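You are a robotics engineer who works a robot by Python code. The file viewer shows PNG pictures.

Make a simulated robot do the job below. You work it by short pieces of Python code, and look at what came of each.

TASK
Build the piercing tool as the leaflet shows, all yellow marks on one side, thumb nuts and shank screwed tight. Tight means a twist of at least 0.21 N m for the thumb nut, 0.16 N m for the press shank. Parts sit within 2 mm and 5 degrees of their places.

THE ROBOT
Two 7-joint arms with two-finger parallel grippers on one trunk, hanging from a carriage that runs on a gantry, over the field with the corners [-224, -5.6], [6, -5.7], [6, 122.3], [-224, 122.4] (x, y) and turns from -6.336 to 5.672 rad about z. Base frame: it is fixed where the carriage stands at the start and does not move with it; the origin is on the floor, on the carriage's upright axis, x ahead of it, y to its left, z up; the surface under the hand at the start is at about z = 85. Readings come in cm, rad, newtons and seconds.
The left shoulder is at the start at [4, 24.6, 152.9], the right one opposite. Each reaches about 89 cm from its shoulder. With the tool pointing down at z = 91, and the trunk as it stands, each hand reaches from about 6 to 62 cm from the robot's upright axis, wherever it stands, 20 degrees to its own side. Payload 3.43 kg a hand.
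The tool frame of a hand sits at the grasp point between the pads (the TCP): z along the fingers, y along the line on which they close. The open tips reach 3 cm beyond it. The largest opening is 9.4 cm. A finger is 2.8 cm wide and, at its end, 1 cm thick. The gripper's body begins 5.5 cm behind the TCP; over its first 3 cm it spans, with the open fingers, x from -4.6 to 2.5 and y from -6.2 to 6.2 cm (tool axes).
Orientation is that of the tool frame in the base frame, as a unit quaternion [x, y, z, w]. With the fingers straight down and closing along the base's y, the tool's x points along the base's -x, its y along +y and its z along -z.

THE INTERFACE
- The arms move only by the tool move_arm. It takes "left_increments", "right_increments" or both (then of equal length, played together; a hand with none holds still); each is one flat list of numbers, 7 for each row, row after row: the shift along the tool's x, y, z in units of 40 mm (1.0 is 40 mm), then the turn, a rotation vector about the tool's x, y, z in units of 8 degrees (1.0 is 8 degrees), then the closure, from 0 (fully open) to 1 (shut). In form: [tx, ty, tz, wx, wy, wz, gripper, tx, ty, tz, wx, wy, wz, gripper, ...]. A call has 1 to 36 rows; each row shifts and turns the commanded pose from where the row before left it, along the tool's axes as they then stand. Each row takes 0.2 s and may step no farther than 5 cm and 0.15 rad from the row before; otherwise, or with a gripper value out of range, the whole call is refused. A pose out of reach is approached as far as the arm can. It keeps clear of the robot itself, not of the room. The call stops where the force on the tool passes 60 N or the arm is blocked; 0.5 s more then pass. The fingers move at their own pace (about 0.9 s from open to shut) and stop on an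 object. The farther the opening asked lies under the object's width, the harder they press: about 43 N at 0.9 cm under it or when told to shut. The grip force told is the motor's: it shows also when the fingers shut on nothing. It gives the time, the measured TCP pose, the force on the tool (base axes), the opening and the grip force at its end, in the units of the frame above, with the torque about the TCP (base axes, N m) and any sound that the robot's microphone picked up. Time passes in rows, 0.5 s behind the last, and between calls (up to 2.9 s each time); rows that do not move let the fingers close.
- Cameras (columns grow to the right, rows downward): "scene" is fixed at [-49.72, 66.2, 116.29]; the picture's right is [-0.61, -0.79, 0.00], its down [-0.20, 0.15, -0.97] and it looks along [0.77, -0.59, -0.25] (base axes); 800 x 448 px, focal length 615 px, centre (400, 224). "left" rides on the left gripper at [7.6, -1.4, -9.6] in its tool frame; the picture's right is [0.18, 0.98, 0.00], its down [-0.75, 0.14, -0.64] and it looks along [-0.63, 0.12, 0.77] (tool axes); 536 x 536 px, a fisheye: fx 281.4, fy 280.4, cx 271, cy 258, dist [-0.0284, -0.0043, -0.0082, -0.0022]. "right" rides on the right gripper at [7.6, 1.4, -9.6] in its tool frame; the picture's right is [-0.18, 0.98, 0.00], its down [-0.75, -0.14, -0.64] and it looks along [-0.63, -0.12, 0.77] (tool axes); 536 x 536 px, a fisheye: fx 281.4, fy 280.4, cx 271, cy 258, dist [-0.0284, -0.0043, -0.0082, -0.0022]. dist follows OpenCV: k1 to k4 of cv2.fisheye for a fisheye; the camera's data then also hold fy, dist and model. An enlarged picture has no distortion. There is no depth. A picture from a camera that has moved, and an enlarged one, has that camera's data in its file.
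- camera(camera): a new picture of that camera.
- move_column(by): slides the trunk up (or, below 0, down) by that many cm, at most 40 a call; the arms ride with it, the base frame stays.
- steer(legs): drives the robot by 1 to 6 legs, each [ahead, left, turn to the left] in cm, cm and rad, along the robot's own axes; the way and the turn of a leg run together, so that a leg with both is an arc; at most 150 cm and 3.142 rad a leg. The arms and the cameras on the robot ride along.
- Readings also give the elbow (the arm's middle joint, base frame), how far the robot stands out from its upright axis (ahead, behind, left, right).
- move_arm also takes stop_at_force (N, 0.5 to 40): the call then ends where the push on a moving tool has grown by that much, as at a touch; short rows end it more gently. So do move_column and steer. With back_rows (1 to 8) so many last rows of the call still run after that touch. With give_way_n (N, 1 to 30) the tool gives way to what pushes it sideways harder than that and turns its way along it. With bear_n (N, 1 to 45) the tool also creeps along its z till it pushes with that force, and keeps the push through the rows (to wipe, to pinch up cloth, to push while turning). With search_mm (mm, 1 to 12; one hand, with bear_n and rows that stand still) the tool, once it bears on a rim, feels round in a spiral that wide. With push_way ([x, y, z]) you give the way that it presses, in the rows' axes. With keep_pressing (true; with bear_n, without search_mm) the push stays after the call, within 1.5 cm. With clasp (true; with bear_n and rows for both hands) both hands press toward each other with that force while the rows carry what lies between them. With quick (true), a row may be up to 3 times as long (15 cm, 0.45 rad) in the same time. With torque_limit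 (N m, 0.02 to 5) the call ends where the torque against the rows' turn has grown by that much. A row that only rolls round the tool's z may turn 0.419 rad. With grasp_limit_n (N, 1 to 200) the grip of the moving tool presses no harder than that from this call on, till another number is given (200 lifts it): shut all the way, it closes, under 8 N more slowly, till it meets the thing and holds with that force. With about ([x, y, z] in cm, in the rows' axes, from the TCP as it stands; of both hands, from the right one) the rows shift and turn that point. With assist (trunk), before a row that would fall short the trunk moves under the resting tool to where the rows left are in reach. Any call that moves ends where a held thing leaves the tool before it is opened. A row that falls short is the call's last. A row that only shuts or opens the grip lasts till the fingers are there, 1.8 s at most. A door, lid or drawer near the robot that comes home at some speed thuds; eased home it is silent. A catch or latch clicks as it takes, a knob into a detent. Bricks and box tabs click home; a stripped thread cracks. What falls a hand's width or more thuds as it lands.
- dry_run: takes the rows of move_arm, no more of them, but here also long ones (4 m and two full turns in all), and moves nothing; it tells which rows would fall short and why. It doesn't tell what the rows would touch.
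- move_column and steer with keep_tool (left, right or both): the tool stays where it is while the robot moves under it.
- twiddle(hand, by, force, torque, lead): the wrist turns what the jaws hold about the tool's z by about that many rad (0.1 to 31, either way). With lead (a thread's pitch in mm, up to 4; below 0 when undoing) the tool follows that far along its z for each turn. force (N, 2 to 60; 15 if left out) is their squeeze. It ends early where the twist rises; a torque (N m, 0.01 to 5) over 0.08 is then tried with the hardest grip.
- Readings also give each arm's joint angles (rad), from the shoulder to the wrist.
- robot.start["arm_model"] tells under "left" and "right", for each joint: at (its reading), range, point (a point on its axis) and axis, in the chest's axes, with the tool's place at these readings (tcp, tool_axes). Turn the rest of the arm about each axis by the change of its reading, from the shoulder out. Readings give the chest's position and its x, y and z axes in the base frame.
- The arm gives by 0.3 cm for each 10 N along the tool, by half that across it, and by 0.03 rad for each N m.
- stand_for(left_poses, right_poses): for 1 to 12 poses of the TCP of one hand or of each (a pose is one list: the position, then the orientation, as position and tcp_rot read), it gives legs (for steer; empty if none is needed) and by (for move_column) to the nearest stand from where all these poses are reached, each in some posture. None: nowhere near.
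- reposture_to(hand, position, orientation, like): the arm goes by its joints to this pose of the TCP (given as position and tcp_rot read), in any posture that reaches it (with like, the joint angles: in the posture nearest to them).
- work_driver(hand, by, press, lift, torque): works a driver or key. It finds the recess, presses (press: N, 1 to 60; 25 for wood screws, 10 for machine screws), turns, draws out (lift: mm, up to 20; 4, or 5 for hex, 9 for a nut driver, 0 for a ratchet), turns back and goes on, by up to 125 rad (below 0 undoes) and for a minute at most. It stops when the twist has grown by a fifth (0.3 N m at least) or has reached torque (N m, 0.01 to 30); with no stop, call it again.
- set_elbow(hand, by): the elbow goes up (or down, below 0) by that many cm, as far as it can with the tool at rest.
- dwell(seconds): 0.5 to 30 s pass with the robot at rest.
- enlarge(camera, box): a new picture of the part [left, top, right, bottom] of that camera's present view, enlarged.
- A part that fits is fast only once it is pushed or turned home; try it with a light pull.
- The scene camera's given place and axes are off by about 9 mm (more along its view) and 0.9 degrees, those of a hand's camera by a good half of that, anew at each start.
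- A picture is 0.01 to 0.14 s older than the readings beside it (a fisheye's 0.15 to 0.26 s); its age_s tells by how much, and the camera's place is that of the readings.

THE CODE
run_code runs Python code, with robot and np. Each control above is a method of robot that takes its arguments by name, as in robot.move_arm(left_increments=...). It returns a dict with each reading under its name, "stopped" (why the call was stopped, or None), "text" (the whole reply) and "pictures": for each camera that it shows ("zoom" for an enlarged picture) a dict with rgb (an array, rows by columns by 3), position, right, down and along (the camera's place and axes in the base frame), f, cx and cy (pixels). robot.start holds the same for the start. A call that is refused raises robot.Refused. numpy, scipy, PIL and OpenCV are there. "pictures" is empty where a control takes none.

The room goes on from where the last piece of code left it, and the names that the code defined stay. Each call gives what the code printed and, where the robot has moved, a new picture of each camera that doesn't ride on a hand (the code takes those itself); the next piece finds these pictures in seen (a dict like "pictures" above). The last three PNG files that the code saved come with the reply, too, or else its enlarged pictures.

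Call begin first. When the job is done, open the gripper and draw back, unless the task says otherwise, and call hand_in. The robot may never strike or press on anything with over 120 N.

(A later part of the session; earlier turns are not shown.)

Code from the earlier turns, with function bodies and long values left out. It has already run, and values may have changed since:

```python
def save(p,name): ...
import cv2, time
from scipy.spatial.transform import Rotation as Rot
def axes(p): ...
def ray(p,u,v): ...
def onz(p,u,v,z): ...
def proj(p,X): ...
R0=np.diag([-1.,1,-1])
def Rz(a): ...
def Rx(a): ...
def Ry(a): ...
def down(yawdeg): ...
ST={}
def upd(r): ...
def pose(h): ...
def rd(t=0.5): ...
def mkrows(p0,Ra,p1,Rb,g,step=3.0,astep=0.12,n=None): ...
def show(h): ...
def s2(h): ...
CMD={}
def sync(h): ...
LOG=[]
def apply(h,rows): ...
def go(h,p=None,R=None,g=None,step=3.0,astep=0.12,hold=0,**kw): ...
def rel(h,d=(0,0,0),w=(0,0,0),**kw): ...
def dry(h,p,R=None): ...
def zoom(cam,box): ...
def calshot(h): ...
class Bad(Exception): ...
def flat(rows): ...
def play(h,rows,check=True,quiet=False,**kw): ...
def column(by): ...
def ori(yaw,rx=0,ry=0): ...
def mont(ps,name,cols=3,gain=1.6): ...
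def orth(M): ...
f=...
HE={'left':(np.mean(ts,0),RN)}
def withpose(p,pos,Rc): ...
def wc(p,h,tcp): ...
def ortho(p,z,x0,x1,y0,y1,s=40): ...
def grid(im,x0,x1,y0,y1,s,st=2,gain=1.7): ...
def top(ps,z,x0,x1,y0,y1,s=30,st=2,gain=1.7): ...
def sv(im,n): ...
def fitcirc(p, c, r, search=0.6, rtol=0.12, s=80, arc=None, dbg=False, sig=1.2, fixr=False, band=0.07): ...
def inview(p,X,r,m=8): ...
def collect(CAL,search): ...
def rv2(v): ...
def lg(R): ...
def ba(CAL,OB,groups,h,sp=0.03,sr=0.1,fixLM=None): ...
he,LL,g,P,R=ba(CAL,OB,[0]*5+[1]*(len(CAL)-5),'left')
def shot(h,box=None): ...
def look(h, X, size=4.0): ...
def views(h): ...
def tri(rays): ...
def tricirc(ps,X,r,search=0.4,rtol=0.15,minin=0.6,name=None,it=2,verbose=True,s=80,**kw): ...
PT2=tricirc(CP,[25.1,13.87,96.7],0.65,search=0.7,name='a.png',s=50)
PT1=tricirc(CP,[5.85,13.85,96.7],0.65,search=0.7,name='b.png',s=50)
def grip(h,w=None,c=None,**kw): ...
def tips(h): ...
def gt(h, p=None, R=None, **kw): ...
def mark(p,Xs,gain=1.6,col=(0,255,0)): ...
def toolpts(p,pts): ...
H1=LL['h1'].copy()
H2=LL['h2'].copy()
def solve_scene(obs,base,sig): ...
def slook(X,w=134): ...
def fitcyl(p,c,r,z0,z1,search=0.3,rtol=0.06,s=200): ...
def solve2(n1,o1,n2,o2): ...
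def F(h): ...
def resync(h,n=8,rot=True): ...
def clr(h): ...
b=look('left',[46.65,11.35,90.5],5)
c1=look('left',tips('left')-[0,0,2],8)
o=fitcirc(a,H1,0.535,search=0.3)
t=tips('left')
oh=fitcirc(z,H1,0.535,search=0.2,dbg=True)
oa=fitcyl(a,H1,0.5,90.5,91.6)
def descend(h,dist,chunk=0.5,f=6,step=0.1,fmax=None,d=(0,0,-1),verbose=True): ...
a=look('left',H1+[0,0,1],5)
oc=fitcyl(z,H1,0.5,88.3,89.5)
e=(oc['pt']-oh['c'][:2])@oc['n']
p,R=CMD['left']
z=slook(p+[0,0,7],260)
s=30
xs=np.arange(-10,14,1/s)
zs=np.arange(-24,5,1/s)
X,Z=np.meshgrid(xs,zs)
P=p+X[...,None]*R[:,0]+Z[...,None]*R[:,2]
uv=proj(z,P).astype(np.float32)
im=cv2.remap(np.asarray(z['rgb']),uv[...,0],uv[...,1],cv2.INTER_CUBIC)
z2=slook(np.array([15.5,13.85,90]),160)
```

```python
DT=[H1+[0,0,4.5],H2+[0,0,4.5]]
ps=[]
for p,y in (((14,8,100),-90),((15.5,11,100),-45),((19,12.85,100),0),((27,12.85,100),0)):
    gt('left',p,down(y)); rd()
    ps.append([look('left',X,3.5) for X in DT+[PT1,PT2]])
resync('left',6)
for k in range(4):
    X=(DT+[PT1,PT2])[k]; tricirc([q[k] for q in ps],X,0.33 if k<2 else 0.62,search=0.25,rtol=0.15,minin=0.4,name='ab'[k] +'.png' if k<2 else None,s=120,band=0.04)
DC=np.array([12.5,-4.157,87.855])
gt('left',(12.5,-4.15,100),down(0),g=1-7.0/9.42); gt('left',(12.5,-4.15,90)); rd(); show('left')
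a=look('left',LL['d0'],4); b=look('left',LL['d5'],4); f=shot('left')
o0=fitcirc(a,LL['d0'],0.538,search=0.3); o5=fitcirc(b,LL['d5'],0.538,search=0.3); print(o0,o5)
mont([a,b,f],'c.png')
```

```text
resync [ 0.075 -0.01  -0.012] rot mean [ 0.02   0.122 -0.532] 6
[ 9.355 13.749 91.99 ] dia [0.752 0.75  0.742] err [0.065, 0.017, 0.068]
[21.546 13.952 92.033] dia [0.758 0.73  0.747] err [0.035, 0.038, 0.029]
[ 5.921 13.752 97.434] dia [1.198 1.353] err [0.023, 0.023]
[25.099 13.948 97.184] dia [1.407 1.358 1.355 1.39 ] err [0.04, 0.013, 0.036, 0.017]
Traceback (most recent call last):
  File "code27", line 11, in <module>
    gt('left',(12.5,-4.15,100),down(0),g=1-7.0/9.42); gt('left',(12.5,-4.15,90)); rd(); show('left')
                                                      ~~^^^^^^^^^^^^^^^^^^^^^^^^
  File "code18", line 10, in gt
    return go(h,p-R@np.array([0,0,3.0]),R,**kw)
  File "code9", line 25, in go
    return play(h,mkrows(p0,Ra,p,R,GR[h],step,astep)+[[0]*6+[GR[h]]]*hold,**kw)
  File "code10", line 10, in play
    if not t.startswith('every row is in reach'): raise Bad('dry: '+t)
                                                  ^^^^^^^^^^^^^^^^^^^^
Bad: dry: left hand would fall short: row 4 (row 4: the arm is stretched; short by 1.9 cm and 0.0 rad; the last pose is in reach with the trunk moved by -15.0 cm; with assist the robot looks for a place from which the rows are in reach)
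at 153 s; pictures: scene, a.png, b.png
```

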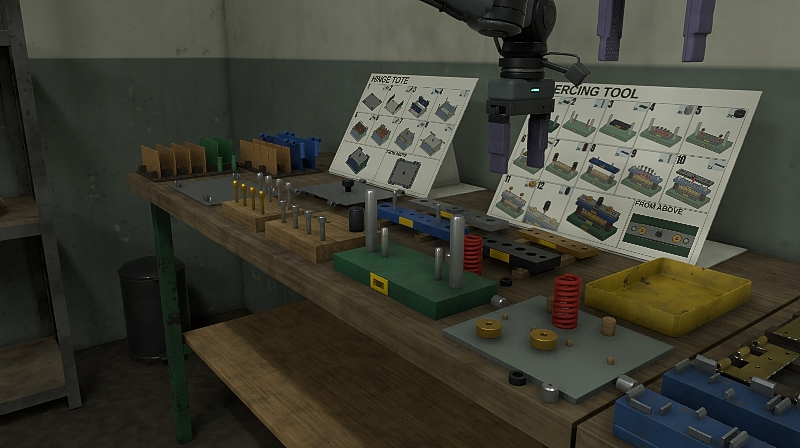

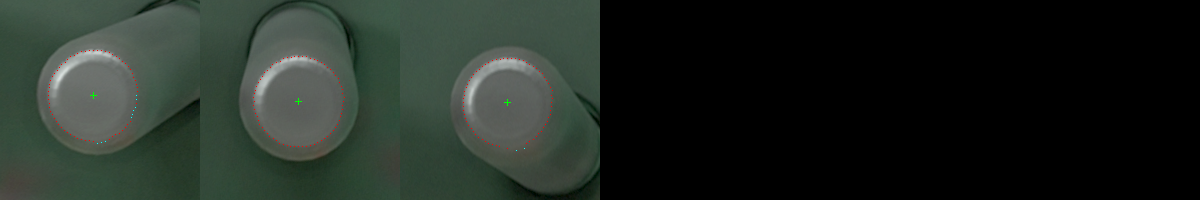

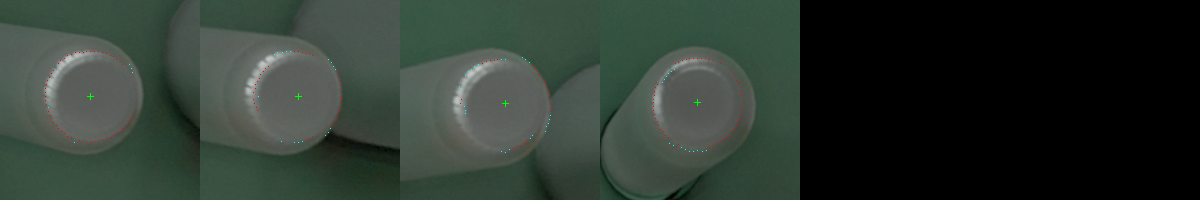

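```python
def resync(h,n=8,rot=True):
    L=[l for l in LOG if l[0]==h][-n:]
    if len(L)<2: return
    dp=np.mean([l[1] for l in L],0); dr=np.mean([l[2] for l in L],0) if rot else np.zeros(3)
    CMD[h]=(CMD[h][0]+dp,rv2(dr)@CMD[h][1]); LOG[:]=[(a,b-dp,c-dr) if a==h else (a,b,c) for a,b,c in LOG]
    print('resync',dp,np.degrees(dr),len(L))
resync('left',6)
gt('left',(22,10,106),down(-45))
q=Rot.from_matrix(down(-90)).as_quat()
r=upd(robot.reposture_to(hand='right',position=[-18,12,116],orientation=q.tolist(),like=[0.03,0.1,-0.15,1.6,0,-1.6,0.1])); sync('right'); show('right')
def drive(legs):
    r=upd(robot.steer(legs=legs)); rd(); sync('left'); sync('right'); LOG.clear(); print(r['stopped'],ST['robot x, y, heading'],ST['chest position']); return r
r=drive([[10,0,0]]); column(-5); show('left'); show('right')
for p in ((12.5,-4.15,89.7),(12.5,-15,89.5),(36,-14,89.5),(15.5,13.85,104)): print(p,dry('left',p,down(0)))
```

```text
resync [-0.024  0.018  0.013] [ 0.02   0.103 -0.532] 6
Traceback (most recent call last):
  File "code28", line 11, in <module>
    r=upd(robot.reposture_to(hand='right',position=[-18,12,116],orientation=q.tolist(),like=[0.03,0.1,-0.15,1.6,0,-1.6,0.1])); sync('right'); show('right')
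          ~~~~~~~~~~~~~~~~~~^^^^^^^^^^^^^^^^^^^^^^^^^^^^^^^^^^^^^^^^^^^^^^^^^^^^^^^^^^^^^^^^^^^^^^^^^^^^^^^^^^^^^^^^^^^^^^^^
Refused: it found no way there; nothing moved
at 154 s; pictures: scene
```

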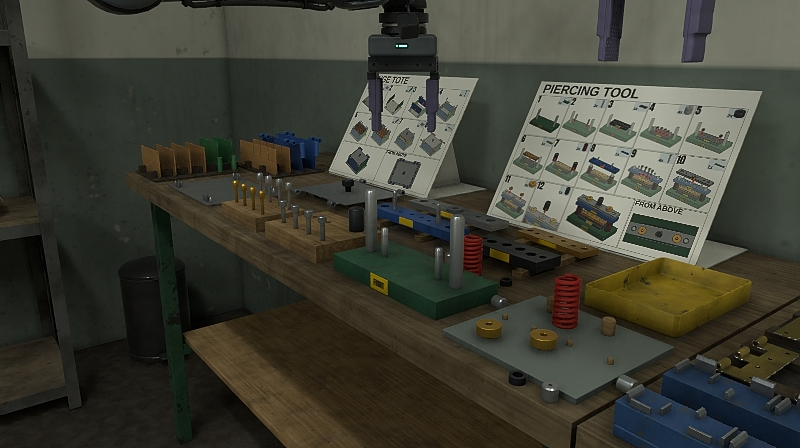

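```python
AM=robot.start['arm_model']
def fk(h,q,base=True):
    m=AM[h]; T=np.eye(4); pts=[]
    for a,p,q0,qi in zip(m['axis'],m['point'],m['at'],q):
        a=np.array(a)/np.linalg.norm(a); p=np.array(p,float); pts.append(T[:3,:3]@p+T[:3,3])
        M=np.eye(4); M[:3,:3]=rv2(a*(qi-q0)); M[:3,3]=p-M[:3,:3]@p; T=T@M
    P=T[:3,:3]@np.array(m['tcp'])+T[:3,3]; R=T[:3,:3]@orth(np.array(m['tool_axes']).T); pts=np.array(pts)
    if base:
        C=np.array(ST['chest position']); A=orth(np.array(ST['chest axes']).T); return C+A@P,A@R,C+pts@A.T
    return P,R,pts
for h in('left','right'):
    P,R,pts=fk(h,ST[h+'_joint angles']); print(h,P,pose(h)[0],np.degrees(lg(R@pose(h)[1].T)))
for q in ([0.03,0.1,-0.15,1.6,0,-1.6,0.1],[0.03,0.1,0.15,1.6,0,-1.6,-0.1],[0.03,0.1,0.15,1.6,0,1.6,-0.1]):
    for h in('left','right'):
        P,R,pts=fk(h,q); print(h,P,Rot.from_matrix(R@R0.T).as_euler('ZYX',degrees=True),pts[3])
```

```text
left [ 21.773  10.064 109.023] [ 21.91  10.13 109.2 ] [ 0.116  0.08  -0.074]
right [ -9.371  -0.748 119.188] [ -9.47  -0.64 119.08] [-0.024 -0.045 -0.078]
left [ 23.614   7.14  105.904] [-93.521  -1.431   5.804] [ 27.327  43.517 126.326]
right [-24.888   7.717 105.907] [-87.817  -1.421  -5.805] [-27.744  44.155 126.336]
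left [ 35.308   7.035 107.076] [-87.818  -2.002   5.633] [ 28.257  43.509 126.419]
right [-36.58    7.887 107.081] [-93.52   -1.994  -5.635] [-28.676  44.169 126.43 ]
left [ 31.382   9.306 144.788] [103.301   6.396 175.186] [ 28.257  43.509 126.419]
right [-32.603  10.053 144.794] [  75.352    6.389 -175.184] [-28.676  44.169 126.43 ]
at 154 s; pictures: none, as the robot has not moved
```

```python
r=upd(robot.set_elbow(hand='right',by=-20)); print(r['text']); sync('right')
print(dry('right',(-18,10,114),down(-90)))
```

```text
t: 155.1
left_position: [21.89, 10.09, 109.21]
left_tcp_rot: [0.38, 0.925, -0.002, 0.002]
left_ft_force: [0.1, 0.0, 0.2]
left_wrist_torque: [-0.02, -0.01, 0.03]
left_grip_width: 6.95
left_gripper_force: 0.0
left_joint angles: [-0.045, 0.03, -0.11, 1.761, 0.145, -1.71, 0.771]
left_elbow: [24.94, 45.97, 125.83]
right_position: [-9.48, -0.64, 119.07]
right_tcp_rot: [0.711, 0.703, 0.001, -0.001]
right_ft_force: [0.0, -0.6, 0.0]
right_wrist_torque: [-0.02, 0.02, 0.03]
right_grip_width: 9.41
right_gripper_force: 0.0
right_joint angles: [1.267, 0.283, -1.524, 1.236, -1.436, -0.26, 2.498]
right_elbow: [-31.47, 16.27, 150.4]
right hand out of reach, approached as far as the arm can: row 1
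trunk travel left (down, up): [-75.3, 2.8]
robot x, y, heading: [-0.31, 51.8, -1.581]
stands out: [60.6, 9.4, 30.7, 38.3]
chest position: [-0.1, 51.94, 160.02]
chest axes: [[-0.0117, -0.9999, -0.0001], [0.9999, -0.0117, 0.0], [0.0, -0.0001, 1.0]]
every row is in reach
at 155 s; pictures: scene
```

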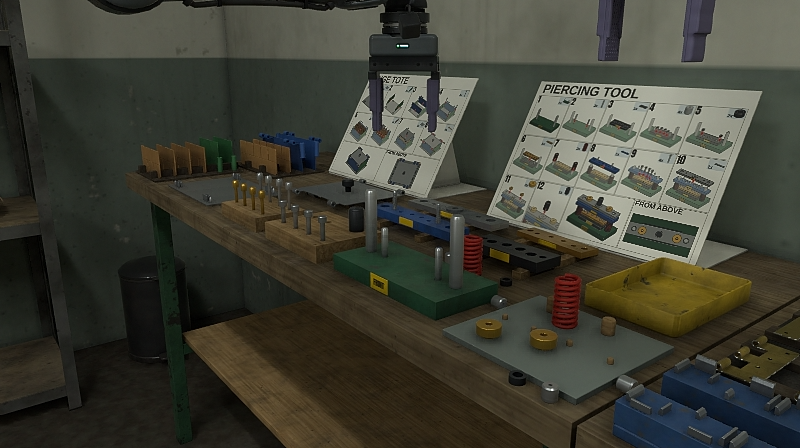

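```python
go('right',(-20,10,110),down(-90)); show('right')
try:
    P,R,_=fk('right',[0.03,0.1,-0.15,1.7,0,-1.62,0.1]); print(P)
    r=upd(robot.reposture_to(hand='right',position=[-22,10,108],orientation=Rot.from_matrix(down(-90)).as_quat().tolist(),like=[0.03,0.1,-0.15,1.7,0,-1.62,0.1])); sync('right'); show('right')
except robot.Refused as e: print(e)
```

```text
right p [-19.81   9.92 109.96] ypr [-90.     -0.081  -0.081] F [0.3, -0.3, 0.4] T [0.03, -0.03, -0.01] w 9.41 gf 0.0 j [1.182, 0.648, -1.777, 1.656, -1.148, -0.346, 2.531]
[-24.318   6.268 109.527]
right p [-22.07   9.96 107.93] ypr [-90.     -0.081   0.081] F [-0.2, 1.0, -1.2] T [-0.01, -0.02, -0.01] w 9.41 gf 0.1 j [-0.031, 0.0, -0.08, 1.714, -0.012, -1.682, 0.082]
at 160 s; pictures: scene
```

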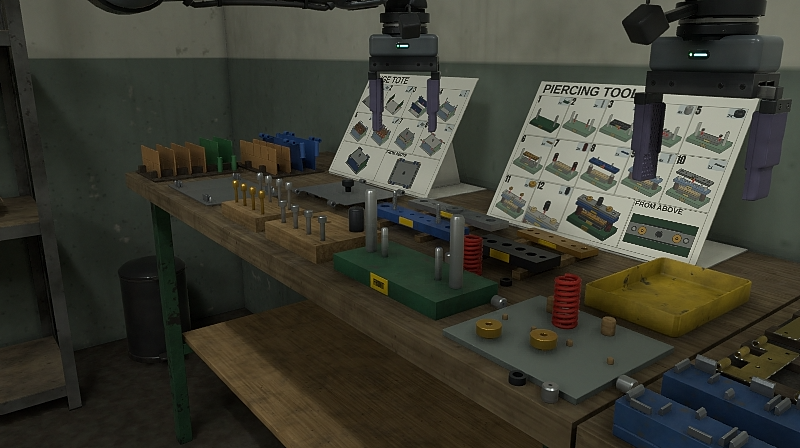

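```python
go('right',(-22,14,113)); 
def drive(legs):
    r=upd(robot.steer(legs=legs)); rd(); sync('left'); sync('right'); LOG.clear(); print(r['stopped'],ST['robot x, y, heading'],ST['chest position']); return r
r=drive([[10,0,0]]); column(-5); show('left'); show('right')
for p in ((12.5,-4.15,89.7),(12.5,-15,89.5),(36,-14,89.5),(15.5,13.85,104)): print(p,dry('left',p,down(0)))
```

```text
None [-0.2, 42.0, -1.584] [-0.25, 41.93, 160.08]
left p [ 21.73   0.04 104.11] ypr [-44.666  -0.299  -0.125] F [0.3, -0.2, -0.3] T [-0.04, -0.04, -0.01] w 6.95 gf 0.1 j [-0.045, 0.028, -0.108, 1.758, 0.14, -1.705, 0.773]
right p [-22.13   4.12 108.02] ypr [-90.     -0.081  -0.081] F [-0.7, -0.7, 0.7] T [-0.01, 0.03, -0.01] w 9.41 gf 0.0 j [-0.106, -0.173, 0.147, 1.932, -0.595, -1.845, 0.4]
(12.5, -4.15, 89.7) every row is in reach
(12.5, -15, 89.5) left hand would fall short: row 8 (row 8: the arm is stretched; short by 1.0 cm and 0.035 rad; the last pose is in reach with the trunk moved by -10.0 cm; with assist the robot looks for a place from which the rows are in reach)
(36, -14, 89.5) every row is in reach
(15.5, 13.85, 104) every row is in reach
at 166 s; pictures: scene
```

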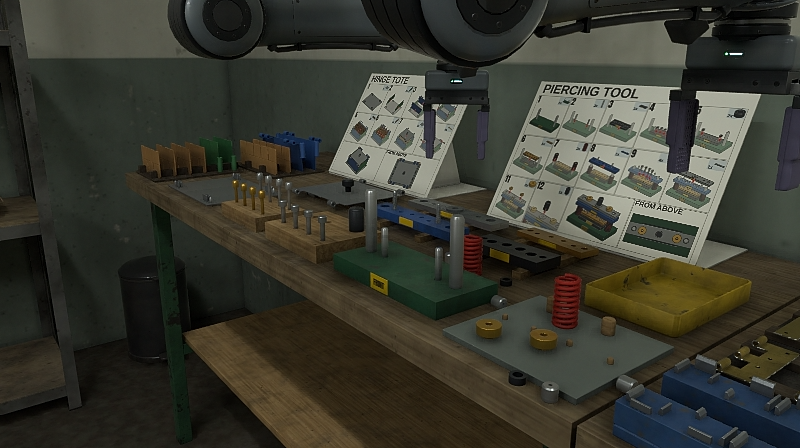

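```python
def travel(h,p,R=None,n=4,**kw):
    # tip point travel in n calls, which gives n readings to average
    p0=tips(h); Ra=CMD[h][1]; R=Ra if R is None else R; rv=lg(Ra.T@R); p=np.asarray(p,float)
    for i in range(1,n+1): r=gt(h,p0+(p-p0)*i/n,Ra@rv2(rv*i/n),**kw)
    return r
travel('left',(12.5,-4.15,97),down(0),n=7); resync('left',7)
gt('left',(12.5,-4.15,89.5),down(0)); rd(); show('left')
a=look('left',LL['d0'],4); b=look('left',LL['d5'],4); f=shot('left')
o0=fitcirc(a,LL['d0'],0.538,search=0.3); o5=fitcirc(b,LL['d5'],0.538,search=0.3); print(o0,o5)
mont([a,b,f],'c.png')
```

```text
resync [-0.035  0.03   0.021] [ 0.085 -0.269 -0.038] 7
left p [12.3  -3.97 92.5 ] ypr [-0.114 -0.115 -0.344] F [0.3, -0.9, 0.0] T [0.02, -0.01, -0.01] w 6.95 gf 0.1 j [0.162, -0.148, -0.216, 1.155, 0.449, -1.318, 1.382]
{'c': array([ 6.657, -4.33 , 87.852]), 'r': np.float64(0.5545256344266694), 'inl': np.float64(0.75), 'score': np.float64(0.6397387896963717)} {'c': array([18.891, -4.257, 87.839]), 'r': np.float64(0.5379806626590169), 'inl': np.float64(0.7916666666666666), 'score': np.float64(0.7480384582988502)}
at 171 s; pictures: scene, c.png
```

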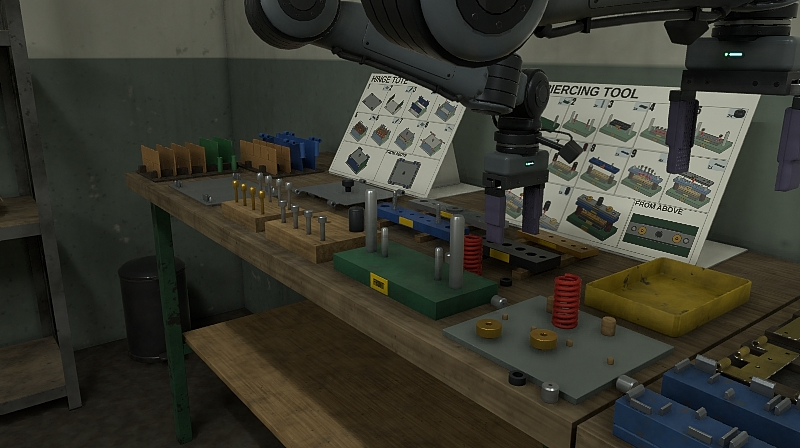

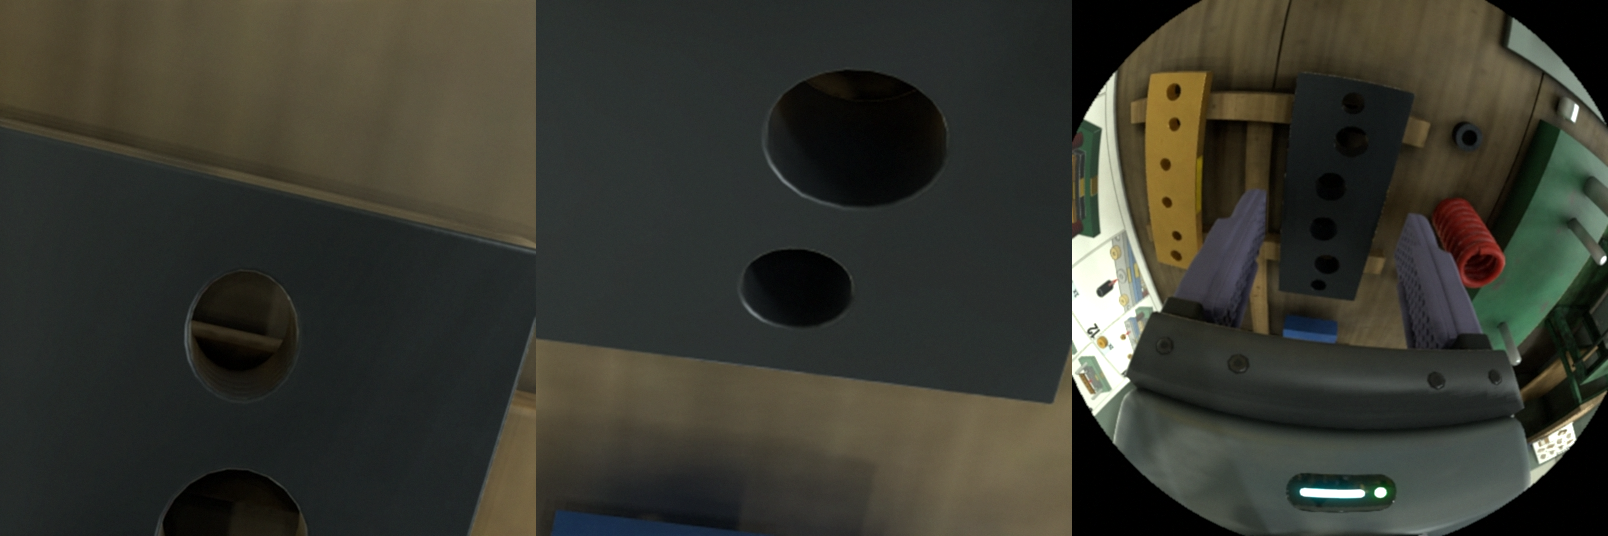

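```python
def yawof(h): return Rot.from_matrix(CMD[h][1]@R0.T).as_euler('ZYX',degrees=True)[0]
def intool(p,X): return p['tcp'][1].T@(np.asarray(X)-p['tcp'][0])
c=(o0['c']+o5['c'])/2; d=o5['c']-o0['c']; yaw=np.degrees(np.arctan2(d[1],d[0]))
gt('left',(c[0],c[1],88.5),down(yaw)); r=descend('left',1.85,chunk=2,step=0.3,f=6)
grip('left',0,grasp_limit_n=200); rd(); show('left')
a=look('left',o0['c'],4); b=look('left',o5['c'],4)
g0=fitcirc(a,o0['c'],0.538,search=0.3); g5=fitcirc(b,o5['c'],0.538,search=0.3); print(g0,g5)
T0,T5=intool(a,g0['c']),intool(b,g5['c']); print(T0,T5,np.linalg.norm(T5-T0))
rel('left',(0,0,1),step=0.3); rd(); show('left'); rel('left',(0,0,3),step=1); rd(); show('left')
X0,X5=toolpts(dict(tcp=CMD['left']),[T0,T5]); a=look('left',X0,4); b=look('left',X5,4)
g0=fitcirc(a,X0,0.538,search=0.3); g5=fitcirc(b,X5,0.538,search=0.3); T0,T5=intool(a,g0['c']),intool(b,g5['c']); print(T0,T5,np.linalg.norm(T5-T0),g0['inl'],g5['inl'])
z=slook(tips('left'),200); save(z,'a.png')
```

```text
tips [12.774 -4.293 86.65 ] meas [12.566 -4.3   86.56 ] F [ 0.9 -0.4 -0.5] T [-0.01, 0.01, -0.01] 
left p [12.63 -4.28 89.55] ypr [0.344 0.573 0.116] F [-1.7, 0.8, 4.0] T [0.43, -0.43, 0.07] w 5.57 gf 43.0 j [0.204, -0.175, -0.138, 1.016, 0.396, -1.22, 1.388]
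{'c': array([ 6.617, -4.32 , 87.852]), 'r': np.float64(0.5409629607873484), 'inl': np.float64(0.6666666666666666), 'score': np.float64(0.6407440300546742)} {'c': array([18.965, -4.227, 87.839]), 'r': np.float64(0.5427367297518104), 'inl': np.float64(0.6944444444444444), 'score': np.float64(0.7023152760349157)}
[6.157 0.01  1.798] [-6.191  0.029  1.811] 12.347682519187785
left p [12.71 -4.3  90.73] ypr [ 0.344 -0.114 -0.115] F [0.4, 0.1, -9.3] T [0.02, 0.0, 0.0] w 5.57 gf 42.8 j [0.19, -0.166, -0.169, 1.065, 0.426, -1.255, 1.381]
left p [12.77 -4.28 93.59] ypr [ 0.344 -0.114 -0.115] F [0.8, 0.9, -8.9] T [0.02, -0.01, 0.01] w 5.57 gf 43.0 j [0.164, -0.14, -0.225, 1.192, 0.48, -1.36, 1.363]
[ 6.149 -0.002  1.798] [-6.196  0.031  1.811] 12.345055108758334 0.75 0.6944444444444444
at 179 s; pictures: scene, a.png
```

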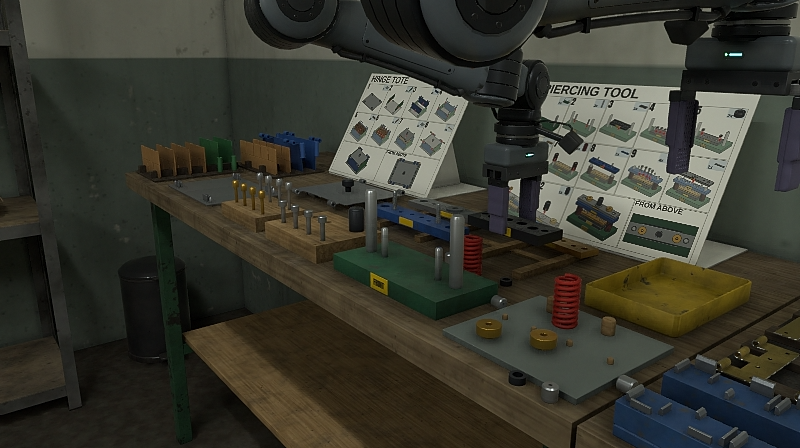

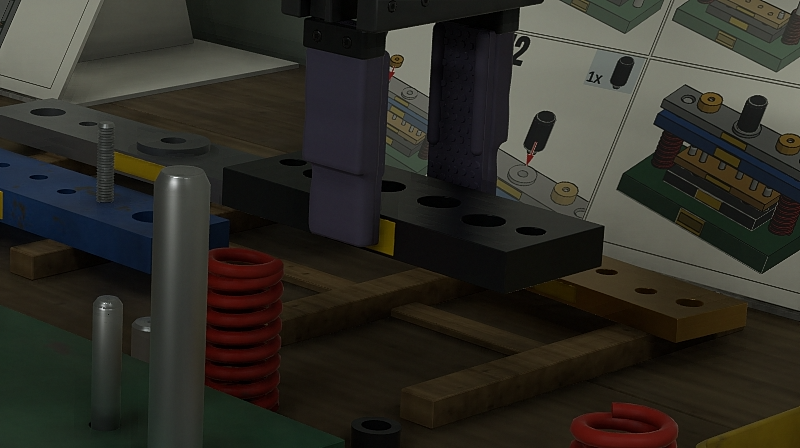

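```python
def scale2(h,Ta,Tb,L):
    cam=HE[h][0]; k=L/np.linalg.norm(Tb-Ta); return cam+(Ta-cam)*k,cam+(Tb-cam)*k
T0,T5=scale2('left',T0,T5,12.2); print(T0,T5)
gt('left',(12.8,-4.3,94.0),step=1.5); travel('left',(15.55,-2,94),down(0),n=2,step=1.5); travel('left',(15.55,9.8,94),n=3,step=1.5); resync('left',6,rot=False); gt('left',(15.55,9.8,93.0),step=1); rd(); show('left')
DT=[H1+[0,0,4.48],H2+[0,0,4.48]]
a=look('left',DT[0],3.5); b=look('left',DT[1],3.5)
g0=fitcirc(a,DT[0],0.32,search=0.4,dbg=True,s=120,band=0.04); g5=fitcirc(b,DT[1],0.32,search=0.4,dbg=True,s=120,band=0.04)
for g_ in(g0,g5): print(g_['c'],g_['r'],g_['inl'])
mont([mark(a,DT[0]),mark(b,DT[1]),g0['img'],g5['img']],'a.png',cols=4,gain=1)
```

```text
[ 6.167 -0.013  1.67 ] [-6.033  0.019  1.682]
resync [-0.026  0.05  -0.078] [0. 0. 0.] 6
left p [15.49  9.84 96.19] ypr [-0.229 -0.    -0.115] F [0.4, 0.1, -8.6] T [0.0, -0.02, -0.01] w 5.57 gf 42.9 j [-0.248, 0.03, -0.367, 1.726, 0.607, -1.463, 1.337]
[ 9.447 13.834 92.035] 0.2912717104169072 0.8194444444444444
[21.64  13.929 92.035] 0.36200403784234403 0.5555555555555556
at 186 s; pictures: scene
```

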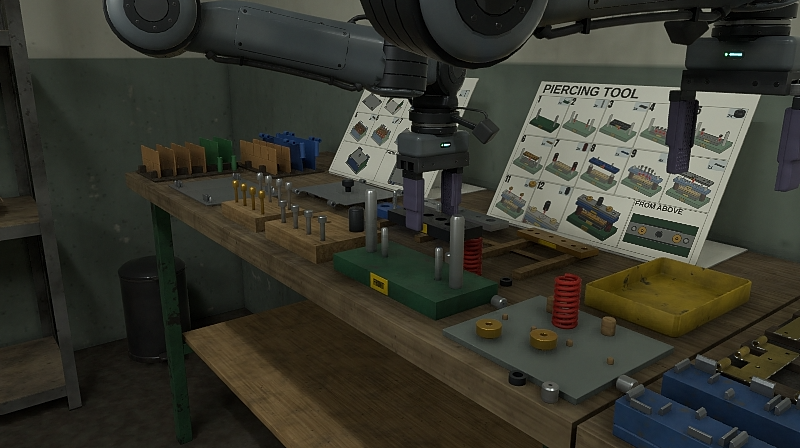

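```python
mont([mark(a,DT[0]),mark(b,DT[1]),np.vstack([g0['img'],g5['img']])],'a.png',cols=3,gain=1)
def align2(h,Ta,Tb,Xa,Xb):
    # pose (about z and in xy) that puts tool points Ta,Tb over Xa,Xb
    p,R=CMD[h]; d=R@(Tb-Ta); e=Xb-Xa; da=np.arctan2(e[1],e[0])-np.arctan2(d[1],d[0]); da=(da+np.pi)%(2*np.pi)-np.pi
    R2=Rz(da)@R; m=(Xa+Xb)/2-R2@(Ta+Tb)/2; print('turn',np.degrees(da),'shift',m[:2]-p[:2]); return np.array([m[0],m[1],p[2]]),R2
p,R=align2('left',T0,T5,g0['c'],g5['c'])
go('left',p,R,step=1); rel('left',(0,0,-0.45),step=0.2,stop_at_force=5); rd(); show('left')
X0,X5=toolpts(dict(tcp=CMD['left']),[T0,T5]); a=look('left',X0-[0,0,1],3.0)
z=slook(np.array([15.5,13.85,92]),150)
sv(mark(a,[X0,X0-[0,0,1.6],[X0[0],X0[1],92.03]],2.2),'b.png'); sv(mark(z,[X0,X5],2),'c.png')
```

```text
turn 0.2898009189402655 shift [0.06  4.079]
left p [15.63 13.78 95.6 ] ypr [ 0.344  0.    -0.115] F [-0.7, -0.7, -9.3] T [0.01, -0.02, 0.01] w 5.57 gf 43.2 j [-0.353, 0.051, -0.391, 1.796, 0.635, -1.422, 1.342]
at 189 s; pictures: scene, a.png, b.png, c.png
```

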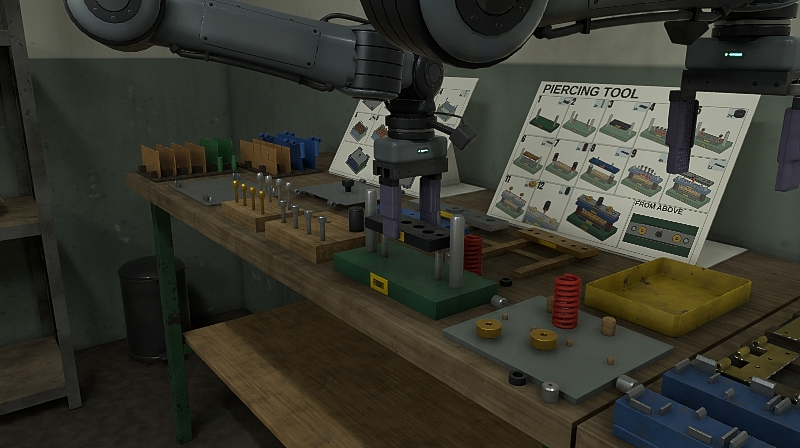

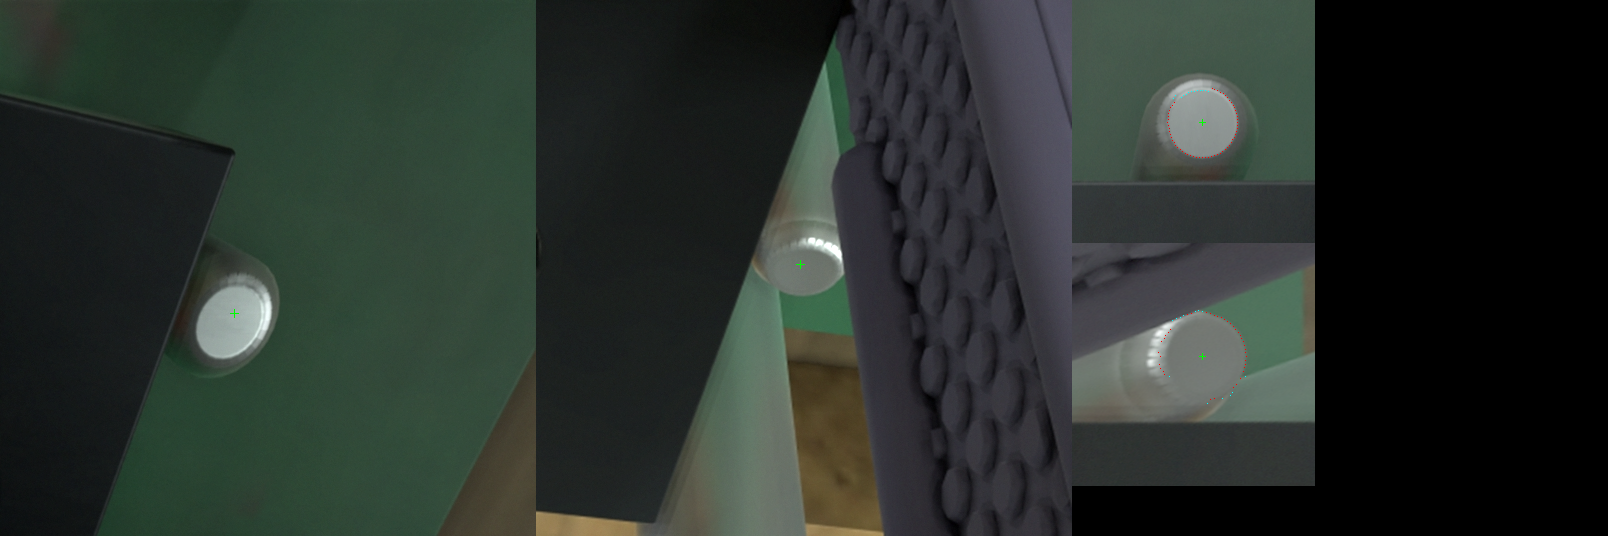

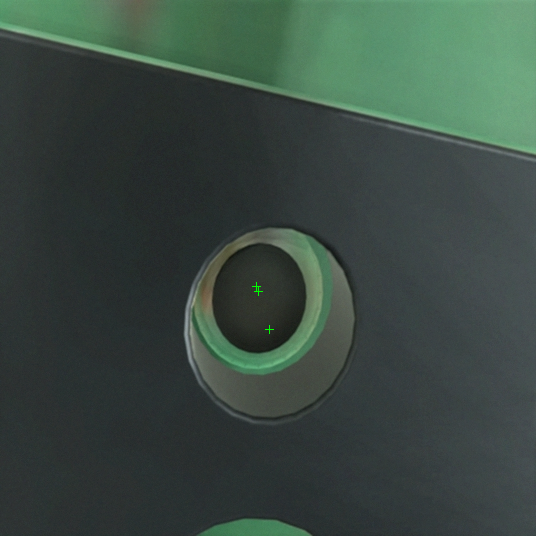

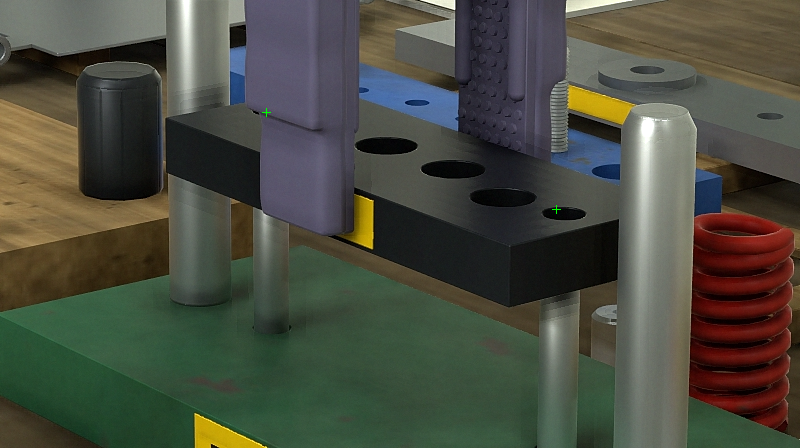

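```python
rel('left',(0.04,0,0))
r=descend('left',5.2,chunk=0.6,f=7)
z=slook(np.array([15.5,13.85,90]),150); sv(mark(z,[X0],2),'c.png')
```

```text
tips [15.65  13.879 91.95 ] meas [15.55  13.834 91.89 ] F [ 0.  -0.5 -8.7] T [0.0, -0.01, 0.0] 
  tips [15.65  13.879 91.35 ] meas [15.67  13.804 91.39 ] F [ 0.  -0.1 -9.3] T [0.0, 0.0, 0.02] 
  tips [15.65  13.879 90.75 ] meas [15.57  13.774 90.87 ] F [ 0.3 -0.2 -8.9] T [0.02, 0.01, 0.0] 
  tips [15.65  13.879 90.15 ] meas [15.67 13.82 90.18] F [-0.4  0.5 -8.7] T [0.0, -0.02, -0.01] 
  tips [15.65  13.879 89.55 ] meas [15.64 13.81 89.67] F [ 0.4 -0.5 -8.3] T [0.0, -0.02, -0.02] 
  tips [15.65  13.879 88.95 ] meas [15.6  13.86 88.97] F [-0.4 -0.1 -8.6] T [0.01, -0.04, 0.03] 
  tips [15.65  13.879 88.35 ] meas [15.44 13.8  88.35] F [-0.3  0.4 -8.6] T [0.03, 0.0, -0.01] 
  tips [15.65  13.879 87.75 ] meas [15.702 13.746 87.94 ] F [ 1.2 -0.2 -5.2] T [0.04, 0.19, 0.01] 
  tips [15.65  13.879 87.94 ] meas [15.682 13.796 87.94 ] F [ 0.4  0.  -9.6] T [0.0, -0.01, 0.02] stopped in row 4 (left hand): the force on the tool changed by as much
at 205 s; pictures: scene, c.png
```

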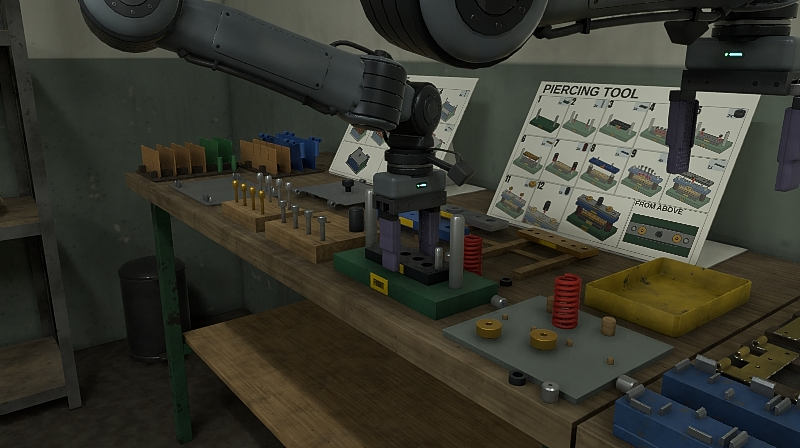

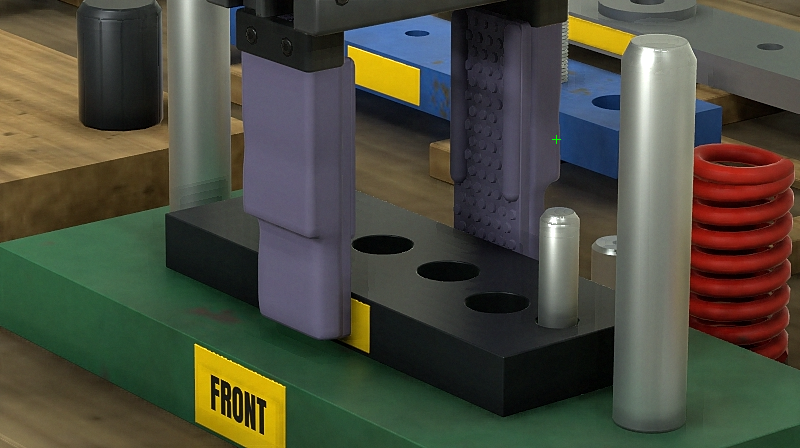

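```python
rel('left',(0,0,-0.08)); grip('left',7.2); rel('left',(0,0,3),step=1); gt('left',(15.5,13.85,99))
clr('left'); travel('left',(15.5,7,99),down(-90),n=6); resync('left',6); gt('left',(15.5,7,99),down(-90)); rd()
BH0=[LL[n]+np.array([15.467-12.498,13.854+4.157,89.155-LL[n][2]]) for n in('d1','d2','d3','d4')]
W1=[look('left',X,4) for X in BH0]; B1=np.array([18.4,3.5,86.6]); wb1=look('left',B1,4)
for p,X in zip(W1,BH0): o=fitcirc(p,X,0.82,search=0.3); print(o['c'],o['c']-X,o['r'],o['inl'])
V=views('left'); sv(top(V,86.5,-4,30,-2,22,s=34),'a.png'); mont([wb1,W1[0],W1[3]],'b.png')
```

```text
resync [-0.013  0.019 -0.023] [ 0.044  0.26  -0.161] 6
[11.419 14.168 89.155] [0.048 0.014 0.   ] 0.8444031995164792 0.6388888888888888
[14.109 13.57  89.155] [0.037 0.011 0.   ] 0.8340525791393857 0.4444444444444444
[16.98  13.5   89.155] [ 0.103 -0.063  0.   ] 0.7939175068723224 0.4444444444444444
[19.643 14.182 89.155] [0.072 0.025 0.   ] 0.8254589275383358 0.625
at 217 s; pictures: scene, a.png, b.png
```

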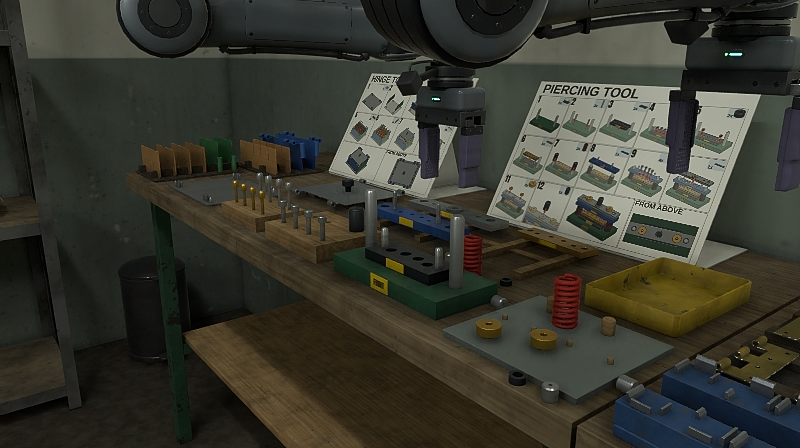

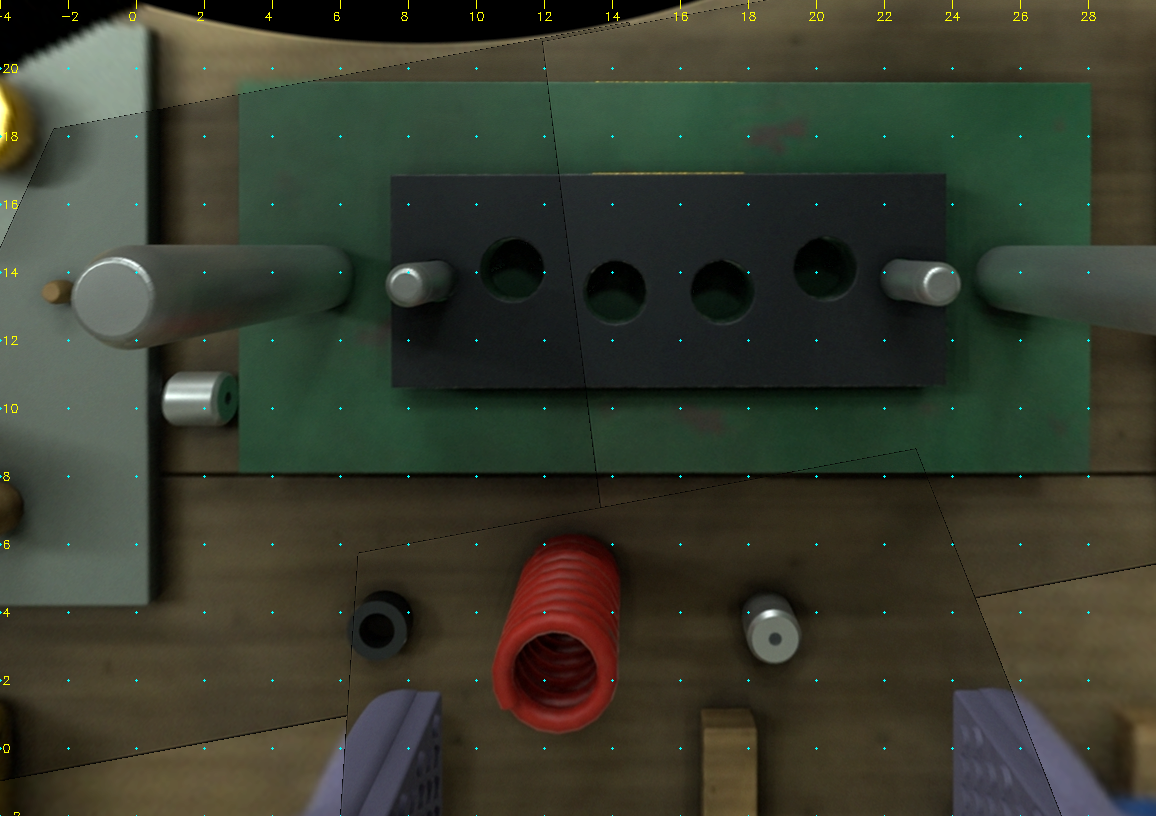

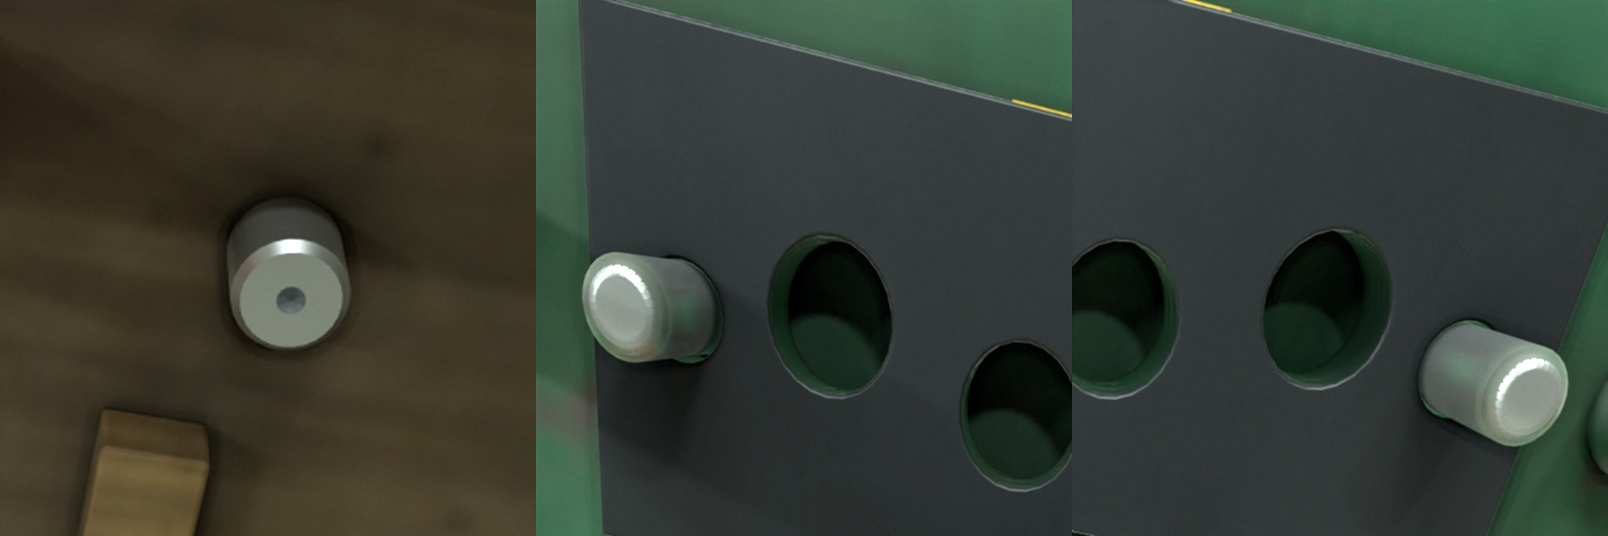

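```python
BH=[X+[0.06,0.0,0] for X in BH0]
grip('left',2.3)
travel('left',(18.7,3.4,99),down(0),n=3); rd(); wb2=look('left',[18.7,3.4,86.65],3)
gt('left',(18.7,3.4,91)); rd(); wb3=look('left',[18.7,3.4,86.65],3)
B1=tricirc([wb1,wb2,wb3],[18.7,3.4,86.65],0.18,search=0.3,s=150,band=0.04,name='a.png'); 
tricirc([wb1,wb2,wb3],B1,0.64,search=0.2,s=100,band=0.04)
gt('left',(B1[0],B1[1],88)); rd(); a=look('left',B1,5); o=fitcirc(a,B1,0.18,search=0.25,s=150,band=0.04); print(o)
sv(mark(a,[B1]),'b.png'); show('left')
```

```text
[18.782  3.236 86.53 ] dia [0.385 0.393] err [0.019, 0.019]
[18.788  3.247 86.616] dia [1.356 1.355 1.362] err [0.048, 0.022, 0.053]
{'c': array([18.953,  3.196, 86.53 ]), 'r': np.float64(0.19819594163091522), 'inl': np.float64(0.7083333333333334), 'score': np.float64(0.41036801055939837)}
left p [18.74  3.24 90.98] ypr [ 0.115  0.    -0.115] F [0.1, -0.1, 0.3] T [0.01, 0.02, -0.01] w 2.26 gf 0.1 j [-0.066, -0.131, -0.099, 1.396, 0.545, -1.302, 1.145]
at 226 s; pictures: scene, a.png, b.png
```

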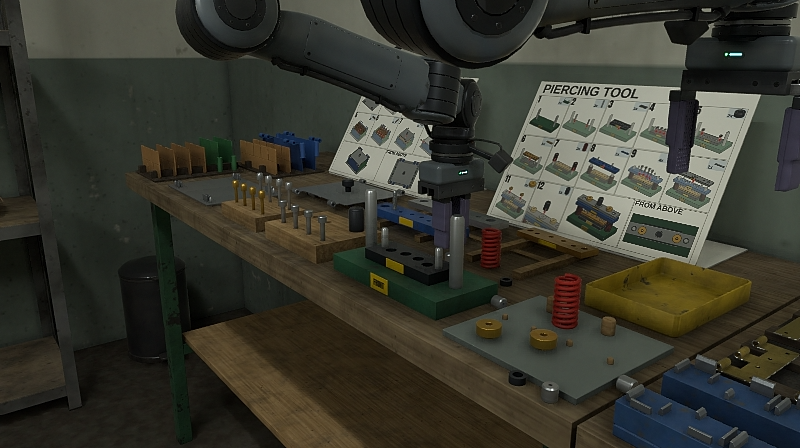

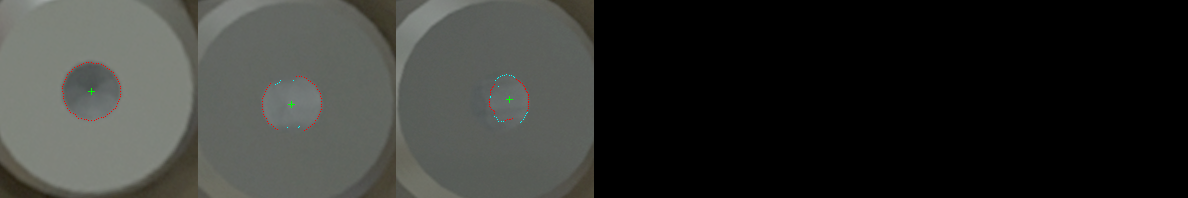

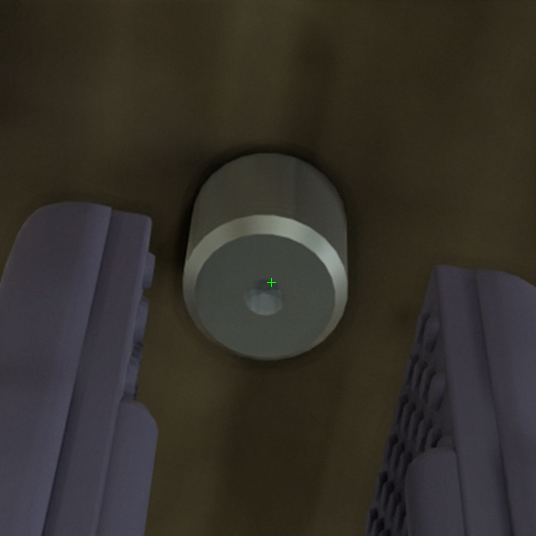

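```python
B1[2]=86.62
o=fitcirc(a,B1,0.68,search=0.25,s=100,band=0.04,rtol=0.05); print(o)
gt('left',(o['c'][0]-0.05,o['c'][1],87)); descend('left',1.0,chunk=1,step=0.25,f=5)
grip('left',0,grasp_limit_n=20); rd(); show('left')
a=look('left',B1,4); o=fitcirc(a,B1,0.68,search=0.25,s=100,band=0.04,rtol=0.05); TB=intool(a,o['c']); print(o,TB)
rel('left',(0,0,2),step=0.5); gt('left',(18.8,3.3,94)); 
X=BH[3]; gt('left',(X[0],X[1],94),step=2); gt('left',(X[0],X[1],93.0)); rd(); show('left')
b=look('left',X+[0,0,1.5],6); oh=fitcirc(b,X,0.82,search=0.3); print(oh)
Xb=toolpts(b,TB); ob=fitcirc(b,Xb,0.68,search=0.25,s=100,band=0.04,rtol=0.05); print(ob,Xb)
z=slook(X+[0,0,1.5]); sh=fitcirc(z,X,0.82,search=0.3); sc=fitcyl(z,Xb,0.8,92.25,92.9); print(sh,sc['off'],sc['dia'],(sc['pt']-sh['c'][:2])@sc['n'])
mont([mark(a,[o['c']]),mark(b,[oh['c'],ob['c']])],'a.png',cols=2,gain=1); sv(mark(z,[sh['c'],Xb-[0,0,1.6]],2),'b.png')
```

```text
{'c': array([18.903,  3.191, 86.62 ]), 'r': np.float64(0.6809564751912355), 'inl': np.float64(0.7777777777777778), 'score': np.float64(0.7377112900041506)}
  tips [18.853  3.191 86.   ] meas [19.05   3.264 86.06 ] F [ 0.   0.6 -0.4] T [-0.03, -0.01, 0.0] 
left p [19.04  3.27 89.06] ypr [ 0.115  0.    -0.229] F [0.2, 0.0, 0.1] T [-0.03, -0.05, 0.01] w 1.49 gf 20.8 j [-0.049, -0.143, -0.059, 1.321, 0.469, -1.243, 1.187]
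{'c': array([18.844,  3.203, 86.62 ]), 'r': np.float64(0.6883359855475555), 'inl': np.float64(0.6805555555555556), 'score': np.float64(0.6815125997006888)} [0.01  0.012 2.38 ]
left p [19.55 14.18 96.01] ypr [ 0.115  0.    -0.229] F [0.5, -0.4, -1.2] T [0.0, 0.04, -0.01] w 1.49 gf 20.7 j [-0.398, -0.002, -0.248, 1.834, 0.661, -1.41, 1.155]
{'c': array([19.719, 14.233, 89.155]), 'r': np.float64(0.8315911052702342), 'inl': np.float64(0.4444444444444444), 'score': np.float64(0.5549980448158984)}
{'c': array([19.616, 14.164, 93.62 ]), 'r': np.float64(0.6832450585390448), 'inl': np.float64(0.6666666666666666), 'score': np.float64(0.7150671027665022)} [19.622 14.169 93.62 ]
{'c': array([19.587, 14.146, 89.155]), 'r': np.float64(0.8779626180905895), 'inl': np.float64(0.4861111111111111), 'score': np.float64(0.49244128577582735)} -0.17753424998649803 1.6149308607997894 -0.1382748053967093
at 235 s; pictures: scene, a.png, b.png
```

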